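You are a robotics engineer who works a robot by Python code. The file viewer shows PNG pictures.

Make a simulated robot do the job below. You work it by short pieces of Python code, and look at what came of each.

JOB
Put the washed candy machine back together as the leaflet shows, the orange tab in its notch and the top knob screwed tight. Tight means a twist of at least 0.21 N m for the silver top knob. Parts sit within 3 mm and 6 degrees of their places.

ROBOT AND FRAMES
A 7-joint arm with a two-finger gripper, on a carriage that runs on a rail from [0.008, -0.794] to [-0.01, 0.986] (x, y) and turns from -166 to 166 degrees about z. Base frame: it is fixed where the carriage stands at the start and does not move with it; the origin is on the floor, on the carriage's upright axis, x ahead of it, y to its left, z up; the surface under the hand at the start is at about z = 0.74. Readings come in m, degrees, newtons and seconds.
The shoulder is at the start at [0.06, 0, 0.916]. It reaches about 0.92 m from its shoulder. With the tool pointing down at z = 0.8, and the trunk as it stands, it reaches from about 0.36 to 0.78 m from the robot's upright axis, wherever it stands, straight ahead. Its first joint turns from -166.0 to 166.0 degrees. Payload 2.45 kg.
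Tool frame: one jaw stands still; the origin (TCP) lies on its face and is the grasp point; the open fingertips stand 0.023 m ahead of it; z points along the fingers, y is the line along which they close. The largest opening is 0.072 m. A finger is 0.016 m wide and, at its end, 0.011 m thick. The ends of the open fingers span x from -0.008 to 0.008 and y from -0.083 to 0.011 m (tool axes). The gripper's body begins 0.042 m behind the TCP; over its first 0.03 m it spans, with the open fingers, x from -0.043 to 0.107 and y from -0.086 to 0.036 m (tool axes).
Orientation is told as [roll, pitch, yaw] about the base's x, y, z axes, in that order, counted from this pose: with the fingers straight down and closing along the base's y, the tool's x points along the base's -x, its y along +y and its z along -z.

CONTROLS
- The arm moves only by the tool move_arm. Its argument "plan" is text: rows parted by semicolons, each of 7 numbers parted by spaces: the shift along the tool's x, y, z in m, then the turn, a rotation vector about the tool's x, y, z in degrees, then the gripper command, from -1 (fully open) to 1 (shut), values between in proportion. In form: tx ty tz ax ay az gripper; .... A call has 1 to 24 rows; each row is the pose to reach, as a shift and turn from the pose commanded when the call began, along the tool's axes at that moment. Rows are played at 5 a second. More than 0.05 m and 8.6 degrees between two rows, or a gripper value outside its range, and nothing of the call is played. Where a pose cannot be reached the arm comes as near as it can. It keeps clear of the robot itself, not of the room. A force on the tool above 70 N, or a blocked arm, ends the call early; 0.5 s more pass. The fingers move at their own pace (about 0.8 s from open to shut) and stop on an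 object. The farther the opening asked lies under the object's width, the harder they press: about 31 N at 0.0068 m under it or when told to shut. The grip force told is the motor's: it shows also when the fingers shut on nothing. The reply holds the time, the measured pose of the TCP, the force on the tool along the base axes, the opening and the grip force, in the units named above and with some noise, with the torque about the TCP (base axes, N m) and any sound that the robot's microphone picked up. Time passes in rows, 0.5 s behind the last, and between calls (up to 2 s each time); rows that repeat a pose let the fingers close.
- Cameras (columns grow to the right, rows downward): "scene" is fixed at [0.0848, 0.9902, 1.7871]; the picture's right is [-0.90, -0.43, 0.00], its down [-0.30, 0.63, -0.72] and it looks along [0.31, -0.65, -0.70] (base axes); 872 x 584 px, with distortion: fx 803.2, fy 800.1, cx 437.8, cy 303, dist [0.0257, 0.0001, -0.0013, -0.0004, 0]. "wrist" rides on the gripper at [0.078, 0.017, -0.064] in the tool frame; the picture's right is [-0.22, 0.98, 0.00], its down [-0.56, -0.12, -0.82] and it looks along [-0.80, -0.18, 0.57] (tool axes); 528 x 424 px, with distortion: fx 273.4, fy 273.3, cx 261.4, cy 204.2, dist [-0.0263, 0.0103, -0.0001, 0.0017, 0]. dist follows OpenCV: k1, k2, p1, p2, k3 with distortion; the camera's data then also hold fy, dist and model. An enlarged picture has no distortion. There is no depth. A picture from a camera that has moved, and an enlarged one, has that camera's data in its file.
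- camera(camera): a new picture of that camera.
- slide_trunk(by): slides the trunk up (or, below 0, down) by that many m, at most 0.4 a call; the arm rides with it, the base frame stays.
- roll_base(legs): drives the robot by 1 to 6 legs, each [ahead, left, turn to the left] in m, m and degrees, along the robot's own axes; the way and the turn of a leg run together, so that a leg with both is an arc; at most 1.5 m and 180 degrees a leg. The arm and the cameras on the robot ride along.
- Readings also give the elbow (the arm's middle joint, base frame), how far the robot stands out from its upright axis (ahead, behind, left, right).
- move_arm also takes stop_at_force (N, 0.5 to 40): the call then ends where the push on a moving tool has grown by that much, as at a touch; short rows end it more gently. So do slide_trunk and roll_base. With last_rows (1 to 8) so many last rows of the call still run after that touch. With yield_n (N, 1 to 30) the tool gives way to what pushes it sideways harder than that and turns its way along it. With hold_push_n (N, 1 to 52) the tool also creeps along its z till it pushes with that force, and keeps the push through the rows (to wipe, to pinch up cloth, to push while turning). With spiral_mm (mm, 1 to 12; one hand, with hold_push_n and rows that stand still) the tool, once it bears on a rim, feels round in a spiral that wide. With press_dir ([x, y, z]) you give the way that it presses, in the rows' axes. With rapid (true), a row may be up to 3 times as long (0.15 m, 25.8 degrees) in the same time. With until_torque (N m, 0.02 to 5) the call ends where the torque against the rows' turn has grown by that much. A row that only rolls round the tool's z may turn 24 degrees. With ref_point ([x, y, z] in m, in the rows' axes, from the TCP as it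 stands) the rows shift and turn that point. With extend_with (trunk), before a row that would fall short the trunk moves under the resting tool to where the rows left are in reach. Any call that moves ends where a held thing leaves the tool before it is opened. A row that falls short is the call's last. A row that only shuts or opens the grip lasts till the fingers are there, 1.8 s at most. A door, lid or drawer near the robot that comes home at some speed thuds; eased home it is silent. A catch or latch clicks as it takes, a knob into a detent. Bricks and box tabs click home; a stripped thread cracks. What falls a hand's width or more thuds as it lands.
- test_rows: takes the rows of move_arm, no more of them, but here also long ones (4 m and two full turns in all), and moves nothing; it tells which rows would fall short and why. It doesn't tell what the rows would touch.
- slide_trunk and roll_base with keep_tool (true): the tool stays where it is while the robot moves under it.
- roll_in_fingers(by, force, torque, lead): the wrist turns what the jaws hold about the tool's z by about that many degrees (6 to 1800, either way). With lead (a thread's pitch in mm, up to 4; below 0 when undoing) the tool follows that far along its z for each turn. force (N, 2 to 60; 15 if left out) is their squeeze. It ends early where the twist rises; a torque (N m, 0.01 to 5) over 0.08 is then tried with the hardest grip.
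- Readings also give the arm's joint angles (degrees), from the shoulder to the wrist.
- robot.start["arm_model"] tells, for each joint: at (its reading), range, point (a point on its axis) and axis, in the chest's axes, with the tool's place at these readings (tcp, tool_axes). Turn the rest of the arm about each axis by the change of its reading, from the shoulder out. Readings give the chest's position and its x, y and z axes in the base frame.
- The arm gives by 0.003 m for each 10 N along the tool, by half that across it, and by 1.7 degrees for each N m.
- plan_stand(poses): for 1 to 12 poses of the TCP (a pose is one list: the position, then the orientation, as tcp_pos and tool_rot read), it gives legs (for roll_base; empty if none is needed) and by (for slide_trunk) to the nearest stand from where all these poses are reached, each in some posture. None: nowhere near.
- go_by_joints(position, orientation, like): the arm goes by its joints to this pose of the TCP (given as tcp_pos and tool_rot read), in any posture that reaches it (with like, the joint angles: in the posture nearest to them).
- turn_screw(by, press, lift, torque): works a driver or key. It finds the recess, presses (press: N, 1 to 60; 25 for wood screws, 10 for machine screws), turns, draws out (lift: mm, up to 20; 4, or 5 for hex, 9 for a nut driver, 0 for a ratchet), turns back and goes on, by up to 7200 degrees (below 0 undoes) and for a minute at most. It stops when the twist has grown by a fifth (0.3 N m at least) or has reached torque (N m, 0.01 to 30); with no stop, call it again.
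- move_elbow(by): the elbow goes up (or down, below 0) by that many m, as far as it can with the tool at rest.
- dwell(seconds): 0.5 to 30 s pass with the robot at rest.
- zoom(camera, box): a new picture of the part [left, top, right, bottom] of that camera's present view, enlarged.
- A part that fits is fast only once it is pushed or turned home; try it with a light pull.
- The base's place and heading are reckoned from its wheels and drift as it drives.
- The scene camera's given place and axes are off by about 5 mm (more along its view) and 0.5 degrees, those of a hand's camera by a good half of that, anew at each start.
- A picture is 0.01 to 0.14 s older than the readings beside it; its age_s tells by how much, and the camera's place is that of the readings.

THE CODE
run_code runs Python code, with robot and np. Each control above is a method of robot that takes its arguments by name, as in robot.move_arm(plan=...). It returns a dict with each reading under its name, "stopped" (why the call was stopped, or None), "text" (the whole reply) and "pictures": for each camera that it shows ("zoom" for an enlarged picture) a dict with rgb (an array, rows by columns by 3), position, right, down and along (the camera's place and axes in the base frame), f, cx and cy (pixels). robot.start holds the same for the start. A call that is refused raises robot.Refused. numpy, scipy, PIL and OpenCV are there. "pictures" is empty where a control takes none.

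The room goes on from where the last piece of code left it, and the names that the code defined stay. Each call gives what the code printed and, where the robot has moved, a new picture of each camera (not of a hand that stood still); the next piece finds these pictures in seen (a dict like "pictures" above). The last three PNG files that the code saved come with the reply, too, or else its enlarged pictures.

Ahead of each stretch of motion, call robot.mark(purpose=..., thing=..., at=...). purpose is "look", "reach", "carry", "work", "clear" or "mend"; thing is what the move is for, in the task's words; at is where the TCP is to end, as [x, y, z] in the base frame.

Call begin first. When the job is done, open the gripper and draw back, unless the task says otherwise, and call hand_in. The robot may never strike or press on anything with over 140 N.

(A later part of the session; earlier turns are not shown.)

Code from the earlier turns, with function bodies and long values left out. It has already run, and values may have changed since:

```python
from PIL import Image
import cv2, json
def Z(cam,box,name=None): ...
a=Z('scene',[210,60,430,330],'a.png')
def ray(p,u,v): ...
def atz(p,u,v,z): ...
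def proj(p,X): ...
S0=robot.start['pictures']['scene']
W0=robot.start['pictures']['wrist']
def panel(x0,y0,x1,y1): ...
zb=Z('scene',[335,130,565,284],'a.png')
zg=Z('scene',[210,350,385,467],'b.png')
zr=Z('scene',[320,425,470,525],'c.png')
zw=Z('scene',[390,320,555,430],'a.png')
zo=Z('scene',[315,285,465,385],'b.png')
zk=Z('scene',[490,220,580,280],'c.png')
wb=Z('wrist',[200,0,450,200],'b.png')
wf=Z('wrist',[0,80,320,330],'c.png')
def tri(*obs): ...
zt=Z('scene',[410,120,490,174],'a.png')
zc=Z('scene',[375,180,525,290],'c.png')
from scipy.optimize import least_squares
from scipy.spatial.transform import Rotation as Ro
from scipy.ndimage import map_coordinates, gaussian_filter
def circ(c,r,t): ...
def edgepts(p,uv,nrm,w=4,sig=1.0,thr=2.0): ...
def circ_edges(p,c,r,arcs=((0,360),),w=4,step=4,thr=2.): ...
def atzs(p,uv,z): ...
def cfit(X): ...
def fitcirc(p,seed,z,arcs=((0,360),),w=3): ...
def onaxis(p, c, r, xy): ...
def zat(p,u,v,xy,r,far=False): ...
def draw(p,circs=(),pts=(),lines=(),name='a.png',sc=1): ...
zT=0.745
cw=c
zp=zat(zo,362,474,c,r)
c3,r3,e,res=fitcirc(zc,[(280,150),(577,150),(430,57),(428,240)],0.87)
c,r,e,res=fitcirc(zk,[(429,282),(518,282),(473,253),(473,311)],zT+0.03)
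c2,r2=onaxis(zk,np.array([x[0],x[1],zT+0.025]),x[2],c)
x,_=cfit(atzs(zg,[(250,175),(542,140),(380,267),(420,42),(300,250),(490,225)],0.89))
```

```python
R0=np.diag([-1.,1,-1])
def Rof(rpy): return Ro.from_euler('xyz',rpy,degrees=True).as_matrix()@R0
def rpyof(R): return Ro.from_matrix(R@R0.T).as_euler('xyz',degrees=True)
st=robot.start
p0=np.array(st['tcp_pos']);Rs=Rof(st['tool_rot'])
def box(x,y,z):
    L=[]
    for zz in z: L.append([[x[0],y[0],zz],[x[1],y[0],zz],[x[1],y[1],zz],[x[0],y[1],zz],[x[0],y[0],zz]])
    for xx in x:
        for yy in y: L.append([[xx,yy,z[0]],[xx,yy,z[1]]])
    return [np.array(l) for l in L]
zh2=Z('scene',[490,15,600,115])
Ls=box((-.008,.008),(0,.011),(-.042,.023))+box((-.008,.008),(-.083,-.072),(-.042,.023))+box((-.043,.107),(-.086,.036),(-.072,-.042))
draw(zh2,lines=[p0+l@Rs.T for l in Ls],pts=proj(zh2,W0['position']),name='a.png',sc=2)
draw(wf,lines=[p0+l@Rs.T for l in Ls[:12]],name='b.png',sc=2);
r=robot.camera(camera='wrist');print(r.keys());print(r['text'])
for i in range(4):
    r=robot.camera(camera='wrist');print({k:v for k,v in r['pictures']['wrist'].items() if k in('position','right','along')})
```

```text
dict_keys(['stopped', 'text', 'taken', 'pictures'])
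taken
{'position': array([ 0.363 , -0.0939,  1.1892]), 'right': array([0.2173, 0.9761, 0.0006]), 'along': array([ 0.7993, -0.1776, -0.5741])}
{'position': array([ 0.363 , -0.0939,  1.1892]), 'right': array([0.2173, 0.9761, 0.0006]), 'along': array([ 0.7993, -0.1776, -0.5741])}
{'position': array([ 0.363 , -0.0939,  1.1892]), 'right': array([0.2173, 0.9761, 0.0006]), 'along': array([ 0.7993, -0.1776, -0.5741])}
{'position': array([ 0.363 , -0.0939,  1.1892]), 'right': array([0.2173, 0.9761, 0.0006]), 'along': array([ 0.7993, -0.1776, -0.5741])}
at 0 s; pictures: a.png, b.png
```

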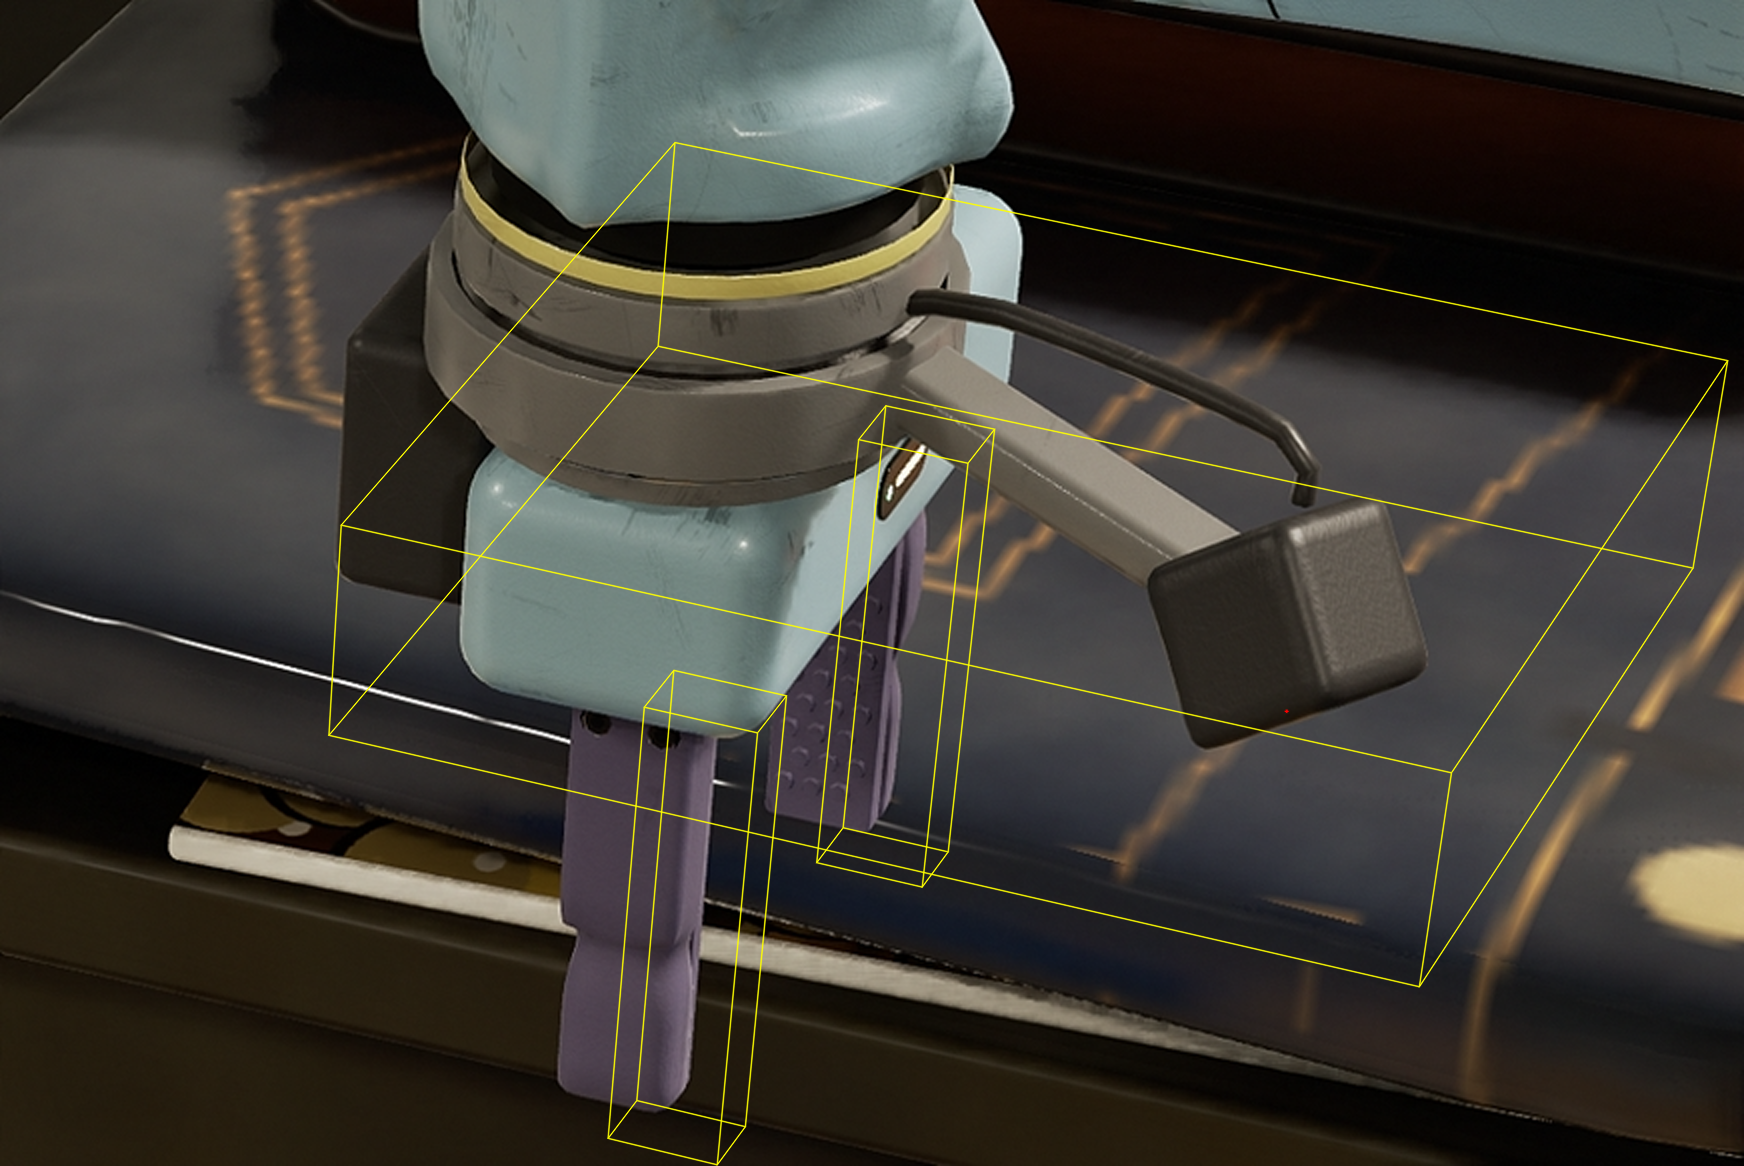

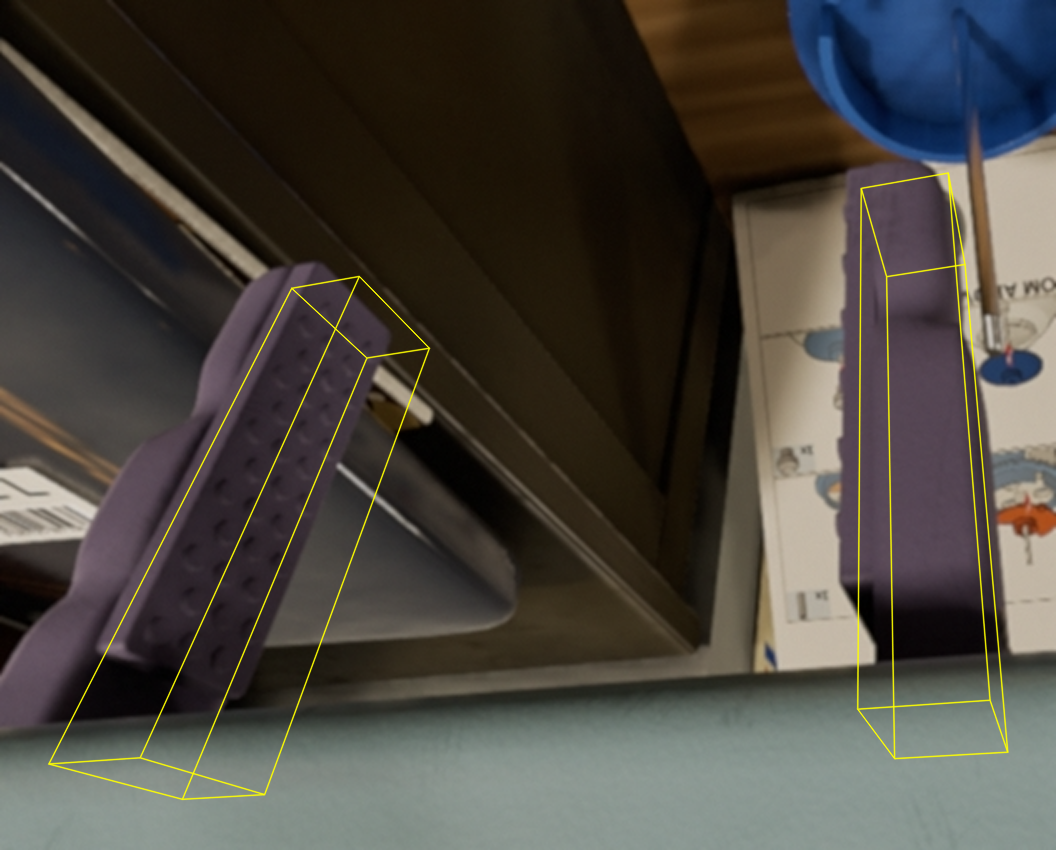

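```python
AM=robot.start['arm_model']
q0=np.array(AM['at']);QR=np.array(AM['range']);AX=np.array(AM['axis']);AX/=np.linalg.norm(AX,axis=1)[:,None];PT=np.array(AM['point'])
def FK(q,chest=np.array(st['chest position']),full=False):
    R=np.eye(3);t=np.zeros(3);ax=[];pt=[]
    for i in range(7):
        ax.append(R@AX[i]);pt.append(R@PT[i]+t+chest)
        Ri=Ro.from_rotvec(AX[i]*np.radians(q[i]-q0[i])).as_matrix()
        t=t+R@(PT[i]-Ri@PT[i]);R=R@Ri
    p=R@np.array(AM['tcp'])+t+chest;Rt=R@np.array(AM['tool_axes']).T
    return (p,Rt,np.array(ax),np.array(pt)) if full else (p,Rt)
def IK(p,R,q,chest=np.array(st['chest position']),n=40):
    q=np.array(q,float)
    for k in range(n):
        pp,Rt,ax,pt=FK(q,chest,True)
        e=np.r_[p-pp,0.3*Ro.from_matrix(R@Rt.T).as_rotvec()]
        if np.linalg.norm(e)<1e-4 and k>2:break
        J=np.vstack([np.cross(ax,pp-pt).T,0.3*ax.T])
        Ji=J.T@np.linalg.inv(J@J.T+1e-4*np.eye(6))
        u=(q-QR.mean(1))/(QR[:,1]-QR[:,0])*2
        dq=Ji@e+(np.eye(7)-Ji@J)@(-0.03*u**5)*(k<3)
        q=np.clip(q+np.degrees(np.clip(dq,-.2,.2)),QR[:,0],QR[:,1])
    return q,np.linalg.norm(e)
def Rpt(psi,th):
    a,t=np.radians([psi,th])
    return np.array([[np.cos(t)*np.cos(a),np.cos(t)*np.sin(a),np.sin(t)],[np.sin(a),-np.cos(a),0],[np.sin(t)*np.cos(a),np.sin(t)*np.sin(a),-np.cos(t)]]).T
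def follow(q,A,B,n=15):
    for s in np.linspace(0,1,n)[1:]:
        w=np.array(A)*(1-s)+np.array(B)*s
        q,e=IK(w[:3],Rpt(w[3],w[4]),q)
    return q,e
A0=[*p0,180,0]
for nm,P_ in [('wheel',[.40,.22,.785]),('orange',[.57,.2,.775]),('rodtop',[.578,-.1,1.08]),('rodbot',[.578,-.1,.885])]:
    print(nm)
    for psi in (0,30,60,90,120,150,180,210,240,270,300):
        q,e=follow(q0,A0,[*P_,psi,35]);print('  ',psi,np.round(q),round(e,4),FK(q,full=True)[3][3])
for q in [(294,378),(469,357),(408,489)]:
    X=atz(zw,*q,cw[2])-cw;print(np.hypot(*X[:2]),np.degrees(np.arctan2(X[1],X[0])))
```

```text
wheel
   0 [ -2.  42.  52. 141.  86. -67. 163.] 0.0 [0.3489 0.0389 1.1999]
   30 [ 18.  55.  69. 145.  72. -67. 133.] 0.0 [ 0.3925 -0.0716  1.1393]
   60 [ 30.  62.  75. 142.  69. -47.  86.] 0.0001 [ 0.3927 -0.1494  1.0966]
   90 [ 10.  37.  35. 135.  77.  15.  25.] 0.0 [ 0.3293 -0.0235  1.2203]
   120 [ -3.  37.  20. 124.  32.  40.  31.] 0.0 [0.3308 0.0266 1.2186]
   150 [ -8.  40.  18. 115.   6.  58.  21.] 0.0 [0.345  0.0513 1.2018]
   180 [-13.  43.  19. 108. -16.  73.   7.] 0.0 [0.3533 0.0791 1.1866]
   210 [-18.  45.  20. 105. -34.  81.  -9.] 0.0 [0.3503 0.1089 1.1794]
   240 [-23.  44.  21. 107. -49.  82. -23.] 0.0 [0.3361 0.1343 1.183 ]
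   270 [-28.  42.  22. 113. -63.  76. -33.] 0.0 [0.3151 0.1491 1.1958]
   300 [-30.  38.  22. 122. -78.  66. -38.] 0.0 [0.2927 0.1515 1.2136]
orange
   0 [ -6.  43.  27. 117.  79. -37. 135.] 0.0 [0.3563 0.0477 1.1908]
   30 [ 17.  52.  51. 118.  69. -34. 101.] 0.0 [ 0.3875 -0.0718  1.1466]
   60 [  5.  44.  25. 113.  71.  11.  56.] 0.0 [ 0.3648 -0.0111  1.1854]
   90 [ -2.  45.  12. 103.  38.  42.  49.] 0.0 [0.3741 0.0208 1.1738]
   120 [-4. 51. 11. 90. 12. 65. 34.] 0.0 [0.3951 0.031  1.1446]
   150 [ -7.  56.  13.  78. -11.  87.  13.] 0.0 [0.4125 0.0503 1.1126]
   180 [-11.  60.  14.  69. -32. 103. -11.] 0.0 [0.4193 0.0802 1.0889]
   210 [-16.  60.  13.  67. -48. 108. -34.] 0.0 [0.4127 0.1124 1.0844]
   240 [-20.  58.  13.  73. -59. 101. -49.] 0.0 [0.3966 0.1341 1.1008]
   270 [-22.  53.  15.  84. -68.  85. -57.] 0.0 [0.3771 0.1394 1.1292]
   300 [-22.  48.  16.  97. -78.  67. -62.] 0.0 [0.3582 0.131  1.1597]
rodtop
   0 [ -9.  11. -27. 101.  12.  43. 138.] 0.0 [0.1733 0.0003 1.3073]
   30 [  5.  15. -18.  95.  23.  63.  92.] 0.0 [ 0.1957 -0.0247  1.2993]
   60 [ 12.  22. -14.  85.  15.  90.  57.] 0.0 [ 0.2364 -0.0483  1.2798]
   90 [ 17.  29.  -8.  71.  -3. 116.  25.] 0.0 [ 0.2804 -0.0719  1.2507]
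   120 [ 19.  37.   0.  57. -34. 145. -12.] 0.0 [ 0.3204 -0.0878  1.2163]
   150 [ -11.   98. -147.   14. -118.  164. -172.] 0.7913 [0.4616 0.0602 0.8929]
   180 [   4.   87. -147.   16. -112.  164. -172.] 0.6356 [ 0.4608 -0.0485  0.966 ]
   210 [   3.   39.   -3.   54.  -85.  154. -105.] 0.0 [ 0.344  -0.0171  1.207 ]
   240 [   5.   32.    6.   67.  -76.  124. -102.] 0.0 [ 0.3039 -0.0157  1.2415]
   270 [   9.   24.   14.   81.  -71.   97. -107.] 0.0 [ 0.2555 -0.0217  1.2725]
   300 [  16.   17.   19.   93.  -62.   71. -120.] 0.0 [ 0.2069 -0.03    1.2947]
rodbot
   0 [  7.  24.  -8. 119.  74.  13.  89.] 0.0 [ 0.2591 -0.0314  1.2698]
   30 [ 13.  27.  -9. 113.  57.  38.  65.] 0.0 [ 0.2727 -0.0542  1.2589]
   60 [ 17.  33.  -8. 103.  35.  62.  45.] 0.0 [ 0.2975 -0.0769  1.2376]
   90 [19. 39. -4. 91. 13. 83. 25.] 0.0 [ 0.3261 -0.0935  1.2095]
   120 [ 18.  44.  -0.  79.  -9. 102.   2.] 0.0 [ 0.3535 -0.0977  1.1805]
   150 [ 15.  48.   3.  72. -31. 116. -23.] 0.0 [ 0.3745 -0.0856  1.1597]
   180 [ 11.  48.   3.  71. -47. 118. -46.] 0.0 [ 0.3824 -0.0604  1.1568]
   210 [  7.  46.   5.  77. -56. 108. -61.] 0.0 [ 0.3733 -0.0361  1.1732]
   240 [  5.  40.   7.  87. -62.  90. -70.] 0.0 [ 0.3499 -0.0235  1.2007]
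   270 [  6.  34.  10. 100. -68.  69. -76.] 0.0 [ 0.3184 -0.0231  1.2297]
   300 [ 10.  29.  11. 111. -76.  46. -82.] 0.0 [ 0.2855 -0.0319  1.2534]
0.031762133491770476 4.014456384850932
0.03220486286468726 -116.2001689083669
0.032193979075986534 123.92476189283572
at 0 s; pictures: none, as the robot has not moved
```

```python
from scipy.spatial.transform import Slerp
cmd={'p':p0.copy(),'R':Rof([0.05,0,0]),'w':0.072}
LOG=[]
def gw(w): return float(np.clip(1-w/0.036,-1,1))
def rows(poses,base=None):
    base=base or cmd;out=[]
    for p,R,w in poses:
        d=base['R'].T@(np.array(p)-base['p']);rv=Ro.from_matrix(base['R'].T@R).as_rotvec(degrees=True)
        out.append(' '.join('%.5f'%x for x in d)+' '+' '.join('%.3f'%x for x in rv)+' %.4f'%gw(w))
    return '; '.join(out)
def path(wps,v=0.04,om=7.5,blend=0.03,ref=np.zeros(3),start=None,ease=(1,1),nmin=2):
    s0=start or (cmd['p'],cmd['R'],cmd['w']);wps=[s0]+list(wps);ref=np.array(ref)
    Pp=np.array([np.array(p)+R@ref for p,R,w in wps]);Rr=Ro.from_matrix([R for p,R,w in wps]);Ww=np.array([w for p,R,w in wps])
    c=[max(np.linalg.norm(Pp[i+1]-Pp[i])/v,np.degrees((Rr[i].inv()*Rr[i+1]).magnitude())/om,1e-3) for i in range(len(wps)-1)]
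    s=np.r_[0,np.cumsum(c)];N=600;u=np.linspace(0,s[-1],N)
    X=np.stack([np.interp(u,s,Pp[:,k]) for k in range(3)],1);Q=Slerp(s,Rr)(np.clip(u,0,s[-1])).as_quat()
    for i in range(1,N):
        if Q[i]@Q[i-1]<0:Q[i]*=-1
    D=np.c_[X,Q,np.interp(u,s,Ww)]
    h=min(int(blend/v/s[-1]*N),N//2-1)
    if h>0 and len(wps)>2:
        E=np.vstack([2*D[0]-D[h:0:-1],D,2*D[-1]-D[-2:-h-2:-1]]);D=np.stack([np.convolve(E[:,k],np.ones(2*h+1)/(2*h+1),'valid') for k in range(8)],1)
    n=max(int(np.ceil(s[-1]+0.9*sum(ease))),nmin);sp=np.ones(n)
    if ease[0]: sp=np.minimum(sp,0.37*np.arange(1,n+1))
    if ease[1]: sp=np.minimum(sp,0.37*np.arange(n,0,-1))
    t=np.cumsum(sp)/sp.sum()*s[-1];out=[]
    for tt in t:
        d=np.array([np.interp(tt,u,D[:,k]) for k in range(8)]);R=Ro.from_quat(d[3:7]).as_matrix();out.append((d[:3]-R@ref,R,d[7]))
    return out
def report(r):
    print('t',r['time'],'stop',r['stopped'],'| tcp',r['tcp_pos'],r['tool_rot'],'| F',r['wrist_force'],'T',r['wrist_torque'],'| w',r['width'],r['gripper_force'],'| q',r['joint angles'])
    ex={k:v for k,v in r.items() if k not in st and k!='text'}
    if ex:print('   ',ex)
def play(poses,**kw):
    global last
    for i in range(0,len(poses),24):
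        ps=poses[i:i+24];r=robot.move_arm(plan=rows(ps),**kw);last=r;report(r)
        if r['stopped'] or 'hold_push_n' in kw or 'yield_n' in kw:
            cmd.update(p=np.array(r['tcp_pos']),R=Rof(r['tool_rot']),w=ps[-1][2]);print(r['text'])
        else:
            cmd.update(p=np.array(ps[-1][0]),R=ps[-1][1],w=ps[-1][2])
            print('    meas-cmd mm',np.round((np.array(r['tcp_pos'])-cmd['p'])*1e3,2),'deg',np.round(Ro.from_matrix(Rof(r['tool_rot'])@cmd['R'].T).as_rotvec(degrees=True),2))
        LOG.append((dict(cmd),r))
        if r['stopped']:break
    return r
def test(poses):
    k=max(1,int(np.ceil(len(poses)/24)));ps=poses[::-1][::k][::-1];print(robot.test_rows(plan=rows(ps))['text'])
V=[]
def zoomat(cam,X,half,base=None):
    base=base or (S0 if cam=='scene' else robot.camera(camera='wrist')['pictures']['wrist'])
    u,v=proj(base,X)[0];H,W=base['rgb'].shape[:2];hx=half*W/H
    u=np.clip(u,hx,W-hx);v=np.clip(v,half,H-half)
    return Z(cam,[int(round(u-hx)),int(round(v-half)),int(round(u+hx)),int(round(v+half))])
def snap(r,tiles=True):
    p=np.array(r['tcp_pos']);R=Rof(r['tool_rot'])
    d=dict(p=p,R=R,cmd=dict(cmd),r=r,w=robot.camera(camera='wrist')['pictures']['wrist'],hand=zoomat('scene',p+R@[0.01,-0.01,-0.025],55))
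    if tiles: d['tiles']=[Z('wrist',[x,y,x+198,y+159]) for y in (0,132) for x in (0,165,330)]
    V.append(d);print('view',len(V)-1,'cam in tool',R.T@(d['w']['position']-p),'in cmd',cmd['R'].T@(d['w']['position']-cmd['p']));return d
snap(st)
TH=35
Rw=Rpt(150,TH)
gW=np.array([0,-0.011,0.012])
hubW=np.array([0.398,0.220,0.775])
pre=hubW+[0,0,0.06]-Rw@(gW+[0,-0.006,0])
full=path([(pre,Rw,0.04)]);print(len(full));test(full)
mid=((p0+pre)/2,Slerp([0,1],Ro.from_matrix([cmd['R'],Rw]))(0.5).as_matrix(),0.056)
robot.mark(purpose='reach',thing='white wheel',at=list(hubW-Rw@gW))
r=play(path([mid]));print(r['text']);snap(r);
```

```text
view 0 cam in tool [ 0.0801  0.0168 -0.0648] in cmd [ 0.0801  0.0168 -0.0648]
13
every row is in reach
t 2.1 stop None | tcp [0.4276, 0.059, 0.9855] [2.3, 17.3, -14.6] | F [-0.5, -0.7, 0.4] T [-0.02, 0.01, 0.0] | w 0.056 0.1 | q [5.0, 13.0, 12.2, 110.4, -18.9, 85.8, -5.4]
    {"joints allow a turn about the tool's z of": [190.0, -210.0]}
    meas-cmd mm [-0.18 -1.34  0.89] deg [-0.2  -0.14 -0.29]
time: 2.1
tcp_pos: [0.4276, 0.059, 0.9855]
tool_rot: [2.3, 17.3, -14.6]
wrist_force: [-0.5, -0.7, 0.4]
wrist_torque: [-0.02, 0.01, 0.0]
width: 0.056
gripper_force: 0.1
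joint angles: [5.0, 13.0, 12.2, 110.4, -18.9, 85.8, -5.4]
elbow: [0.1883, -0.0034, 1.3029]
joints allow a turn about the tool's z of: [190.0, -210.0]
trunk travel left (down, up): [-0.399, 0.191]
robot x, y, heading: [0.0003, 0.0017, -0.1]
stands out: [0.538, 0.228, 1.198, 1.005]
chest position: [-0.001, -0.0004, 0.9159]
chest axes: [[1.0, 0.0, 0.0001], [0.0, 1.0, 0.0001], [-0.0001, -0.0001, 1.0]]
view 1 cam in tool [ 0.0787  0.0173 -0.0643] in cmd [ 0.0789  0.0165 -0.065 ]
at 2 s; pictures: scene, wrist, 047_zoom.png, 048_zoom.png, 049_zoom.png
```

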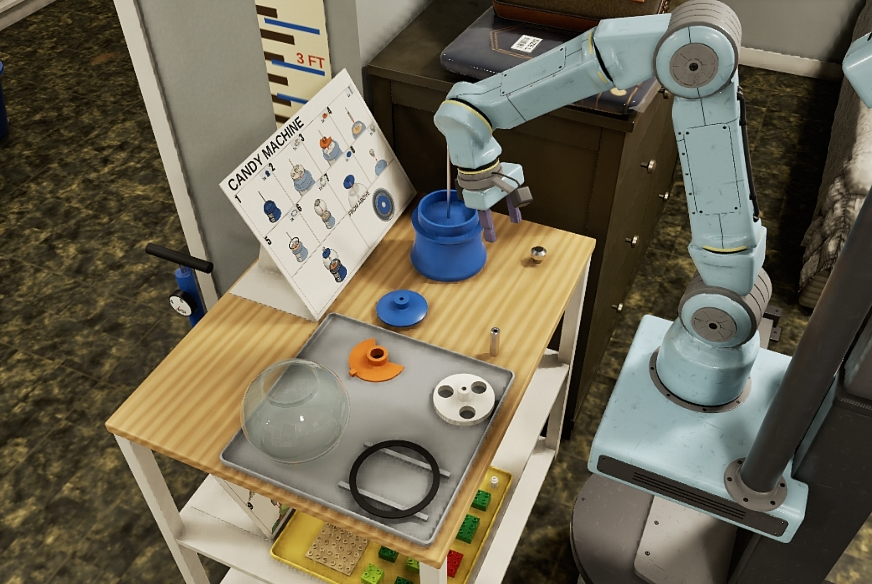

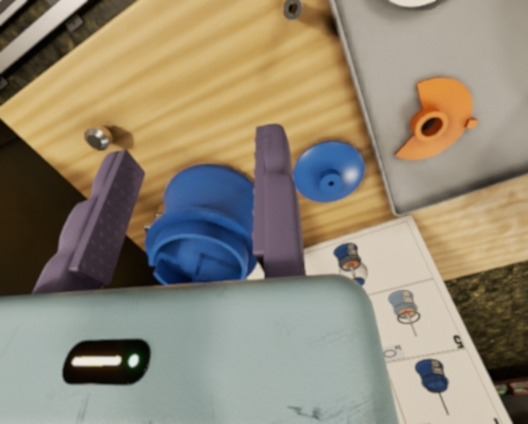

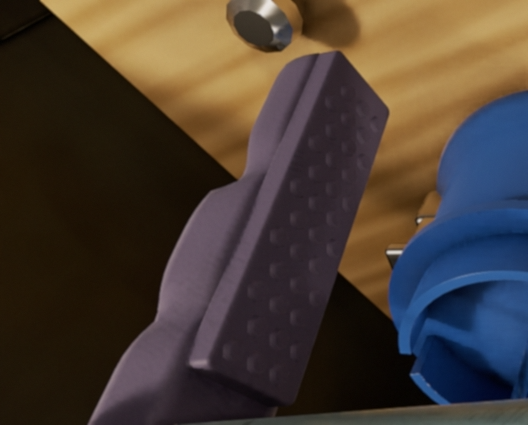

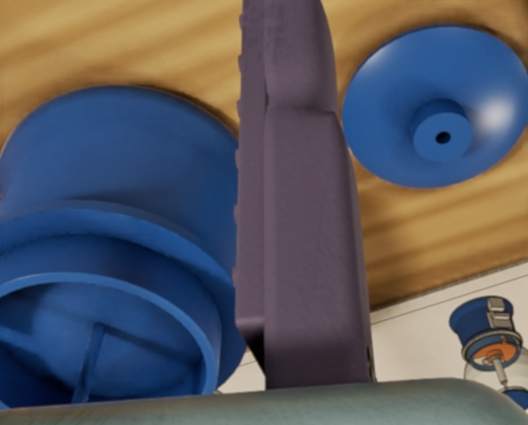

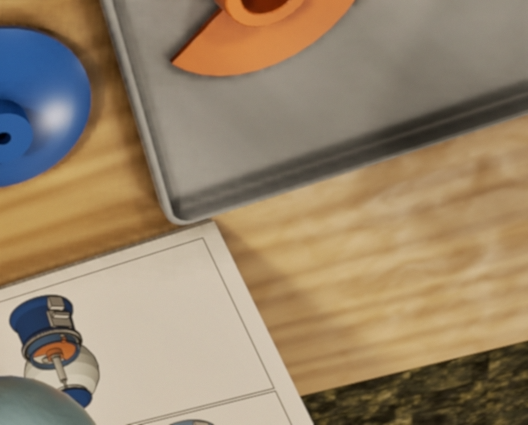

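```python
az=np.arctan2(0.2173,0.9761);el=np.arcsin(0.574)
Rm=np.array([[-np.sin(az),np.cos(az),0],[-np.sin(el)*np.cos(az),-np.sin(el)*np.sin(az),-np.cos(el)],[-np.cos(el)*np.cos(az),-np.cos(el)*np.sin(az),np.sin(el)]]).T
tm=np.array([0.0781,0.0174,-0.0643])
def camR(p):
    U,_,Vt=np.linalg.svd(np.array([p['right'],p['down'],p['along']]).T);return U@Vt
def toolof(p):
    R=camR(p)@Rm.T;return np.array(p['position'])-R@tm,R
r=play(path([(pre,Rw,0.04)]));d=snap(r)
for d in V:
    p,R=toolof(d['w']);pf,Rf=FK(d['r']['joint angles'],np.array(d['r']['chest position']))
    print('cam-derived',p,rpyof(R),'read',d['p'],rpyof(d['R']),'cmd',d['cmd']['p'],rpyof(d['cmd']['R']),'fk',pf,rpyof(Rf))
Image.fromarray(V[2]['hand']['rgb']).save('a.png')
def mosaic(d,name):
    T=[t['rgb'] for t in d['tiles']];Image.fromarray(np.vstack([np.hstack(T[:3]),np.hstack(T[3:])])).save(name)
mosaic(V[2],'b.png');mosaic(V[1],'c.png')
```

```text
t 4.2 stop None | tcp [0.4122, 0.2292, 0.8462] [0.1, 35.0, -29.8] | F [-0.3, 0.0, 0.7] T [-0.01, 0.03, 0.01] | w 0.04 0.1 | q [-10.0, 34.2, 16.1, 110.8, 3.3, 69.4, 20.4]
    {"joints allow a turn about the tool's z of": [250.0, -250.0]}
    meas-cmd mm [-0.26 -2.08  1.37] deg [ 0.07 -0.04  0.14]
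view 2 cam in tool [ 0.0777  0.018  -0.0622] in cmd [ 0.0779  0.0158 -0.0637]
cam-derived [ 0.4411 -0.1113  1.1249] [ 0.0341 -0.0027 -0.    ] read [ 0.4431 -0.1106  1.1244] [0.1 0.  0. ] cmd [ 0.4431 -0.1106  1.1244] [0.05 0.   0.  ] fk [ 0.441  -0.1111  1.1246] [-0.0643 -0.0671  0.0494]
cam-derived [0.4272 0.0592 0.9857] [  2.3085  17.243  -14.4376] read [0.4276 0.059  0.9855] [  2.3  17.3 -14.6] cmd [0.4278 0.0603 0.9846] [  2.4604  17.4882 -14.2641] fk [0.4261 0.059  0.9849] [  2.2866  17.2815 -14.5359]
cam-derived [0.4118 0.23   0.8443] [  0.0566  34.923  -29.8934] read [0.4122 0.2292 0.8462] [  0.1  35.  -29.8] cmd [0.4125 0.2313 0.8448] [ -0.  35. -30.] fk [0.4107 0.2297 0.8454] [  0.205   34.8549 -29.9064]
at 4 s; pictures: scene, wrist, a.png, b.png, c.png
```

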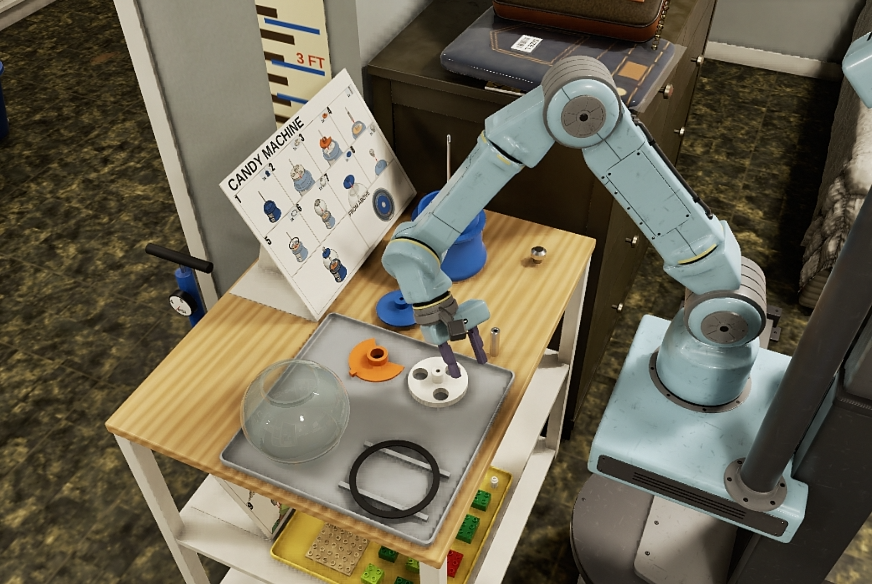

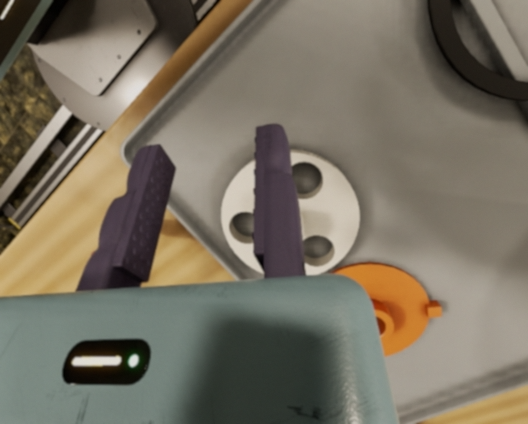

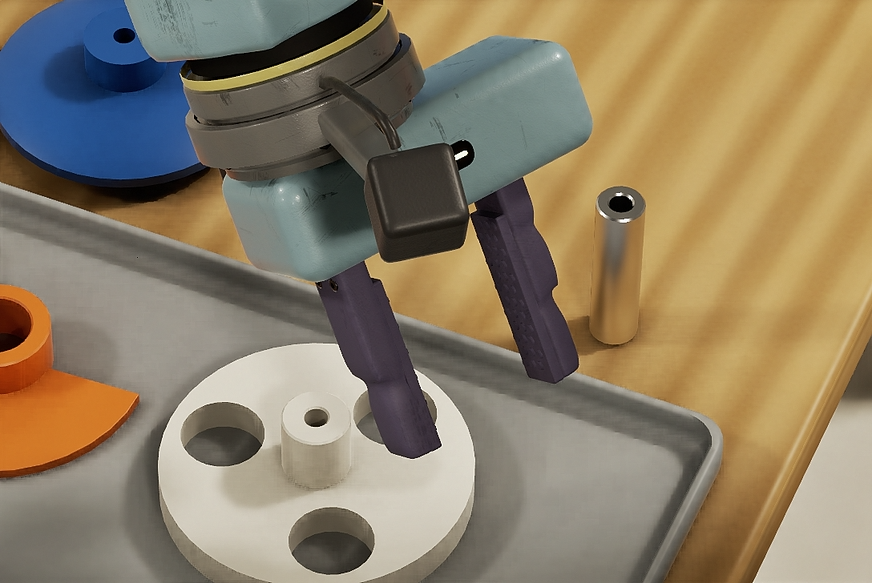

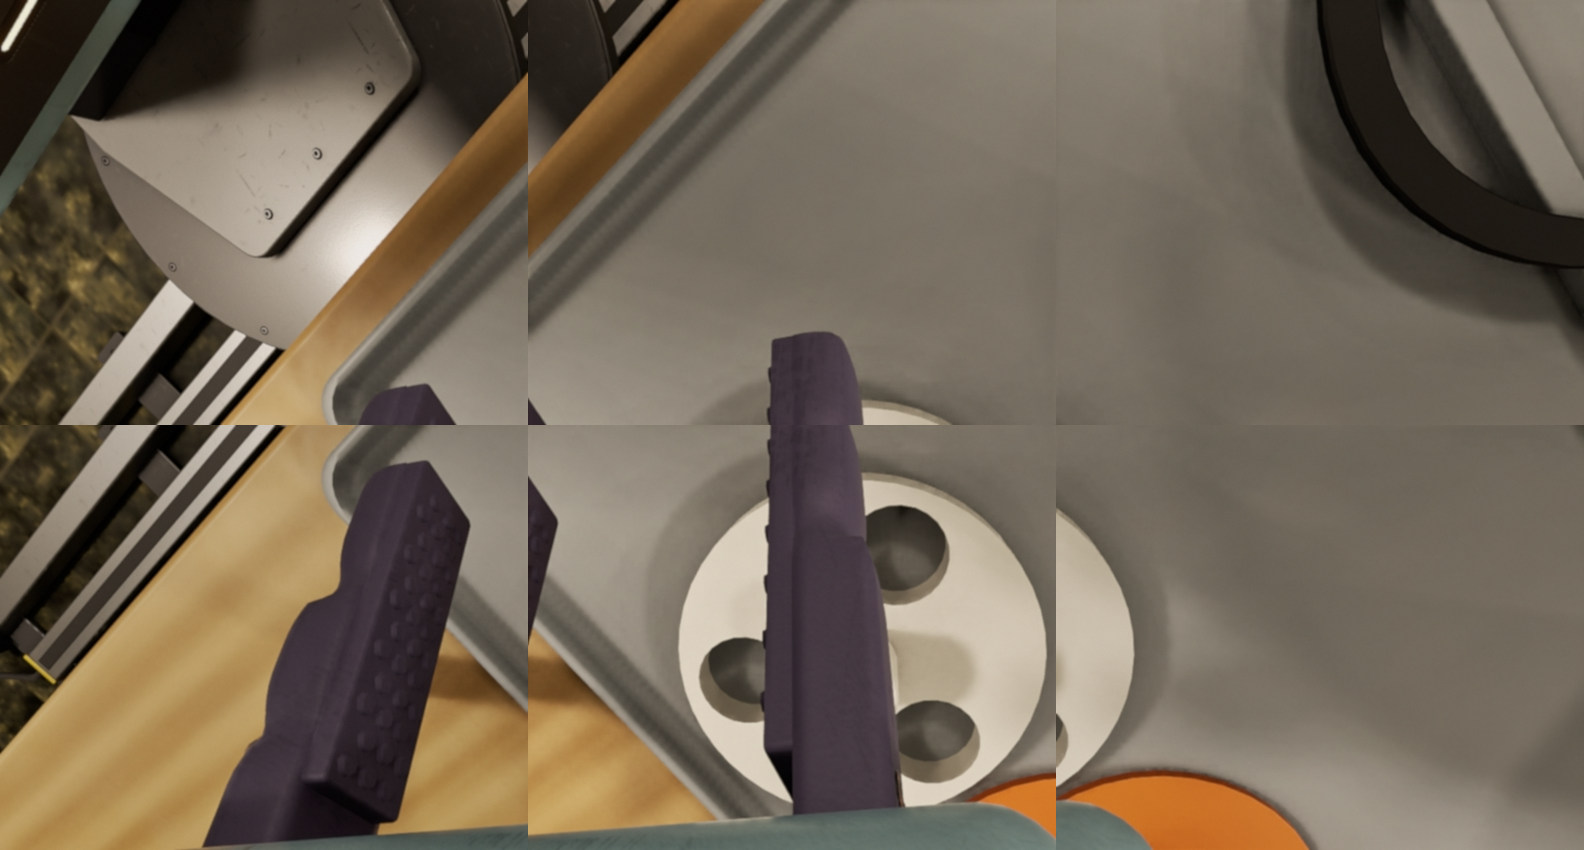

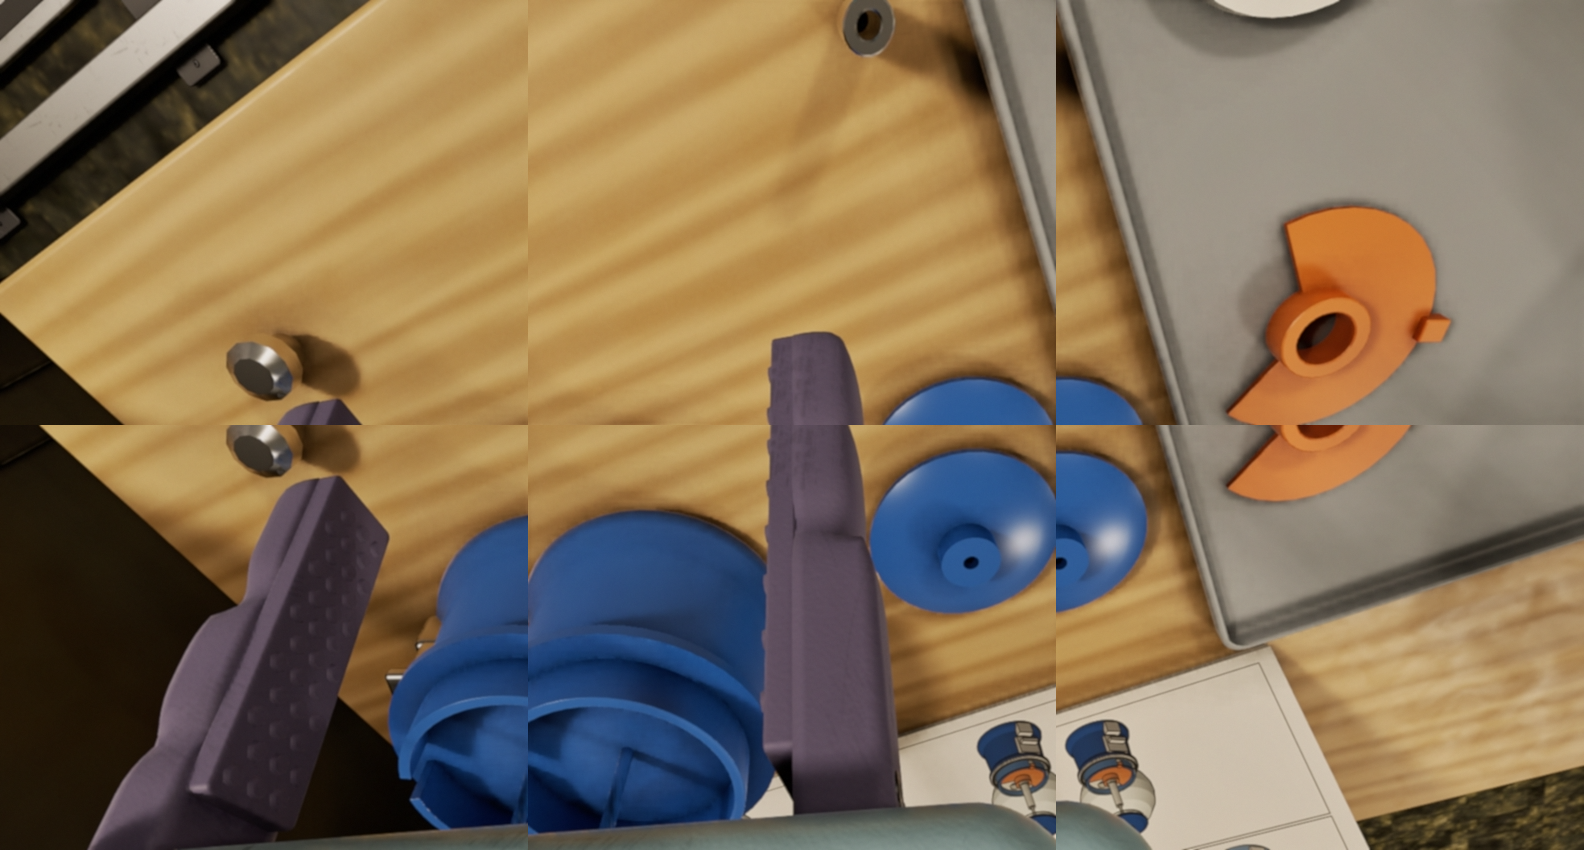

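```python
S1=robot.camera(camera='scene')['pictures']['scene']
zw2=Z('scene',[385,340,505,420],'a.png')
c,r_,e,res=fitcirc(V[2]['hand'],[(159,470),(475,470),(318,343),(200,385),(440,390)],zT+0.014,arcs=((200,390),));print('wheel top',c,r_,res)
df=np.abs(S1['rgb'].astype(int)-S0['rgb'].astype(int)).clip(0,80)*3
Image.fromarray(df.astype(np.uint8)).save('b.png')
zs=Z('scene',[560,470,730,584])
zl=Z('scene',[255,215,405,325])
Image.fromarray(np.vstack([np.hstack([V[0]['hand']['rgb'][:580],V[1]['hand']['rgb'][:580]]),np.hstack([zs['rgb'][:580],zl['rgb'][:580]])])).save('c.png')
```

```text
wheel top [0.4575 0.2042 0.759 ] 0.05003964525505645 5.965218926137078e-05
at 4 s; pictures: a.png, b.png, c.png
```

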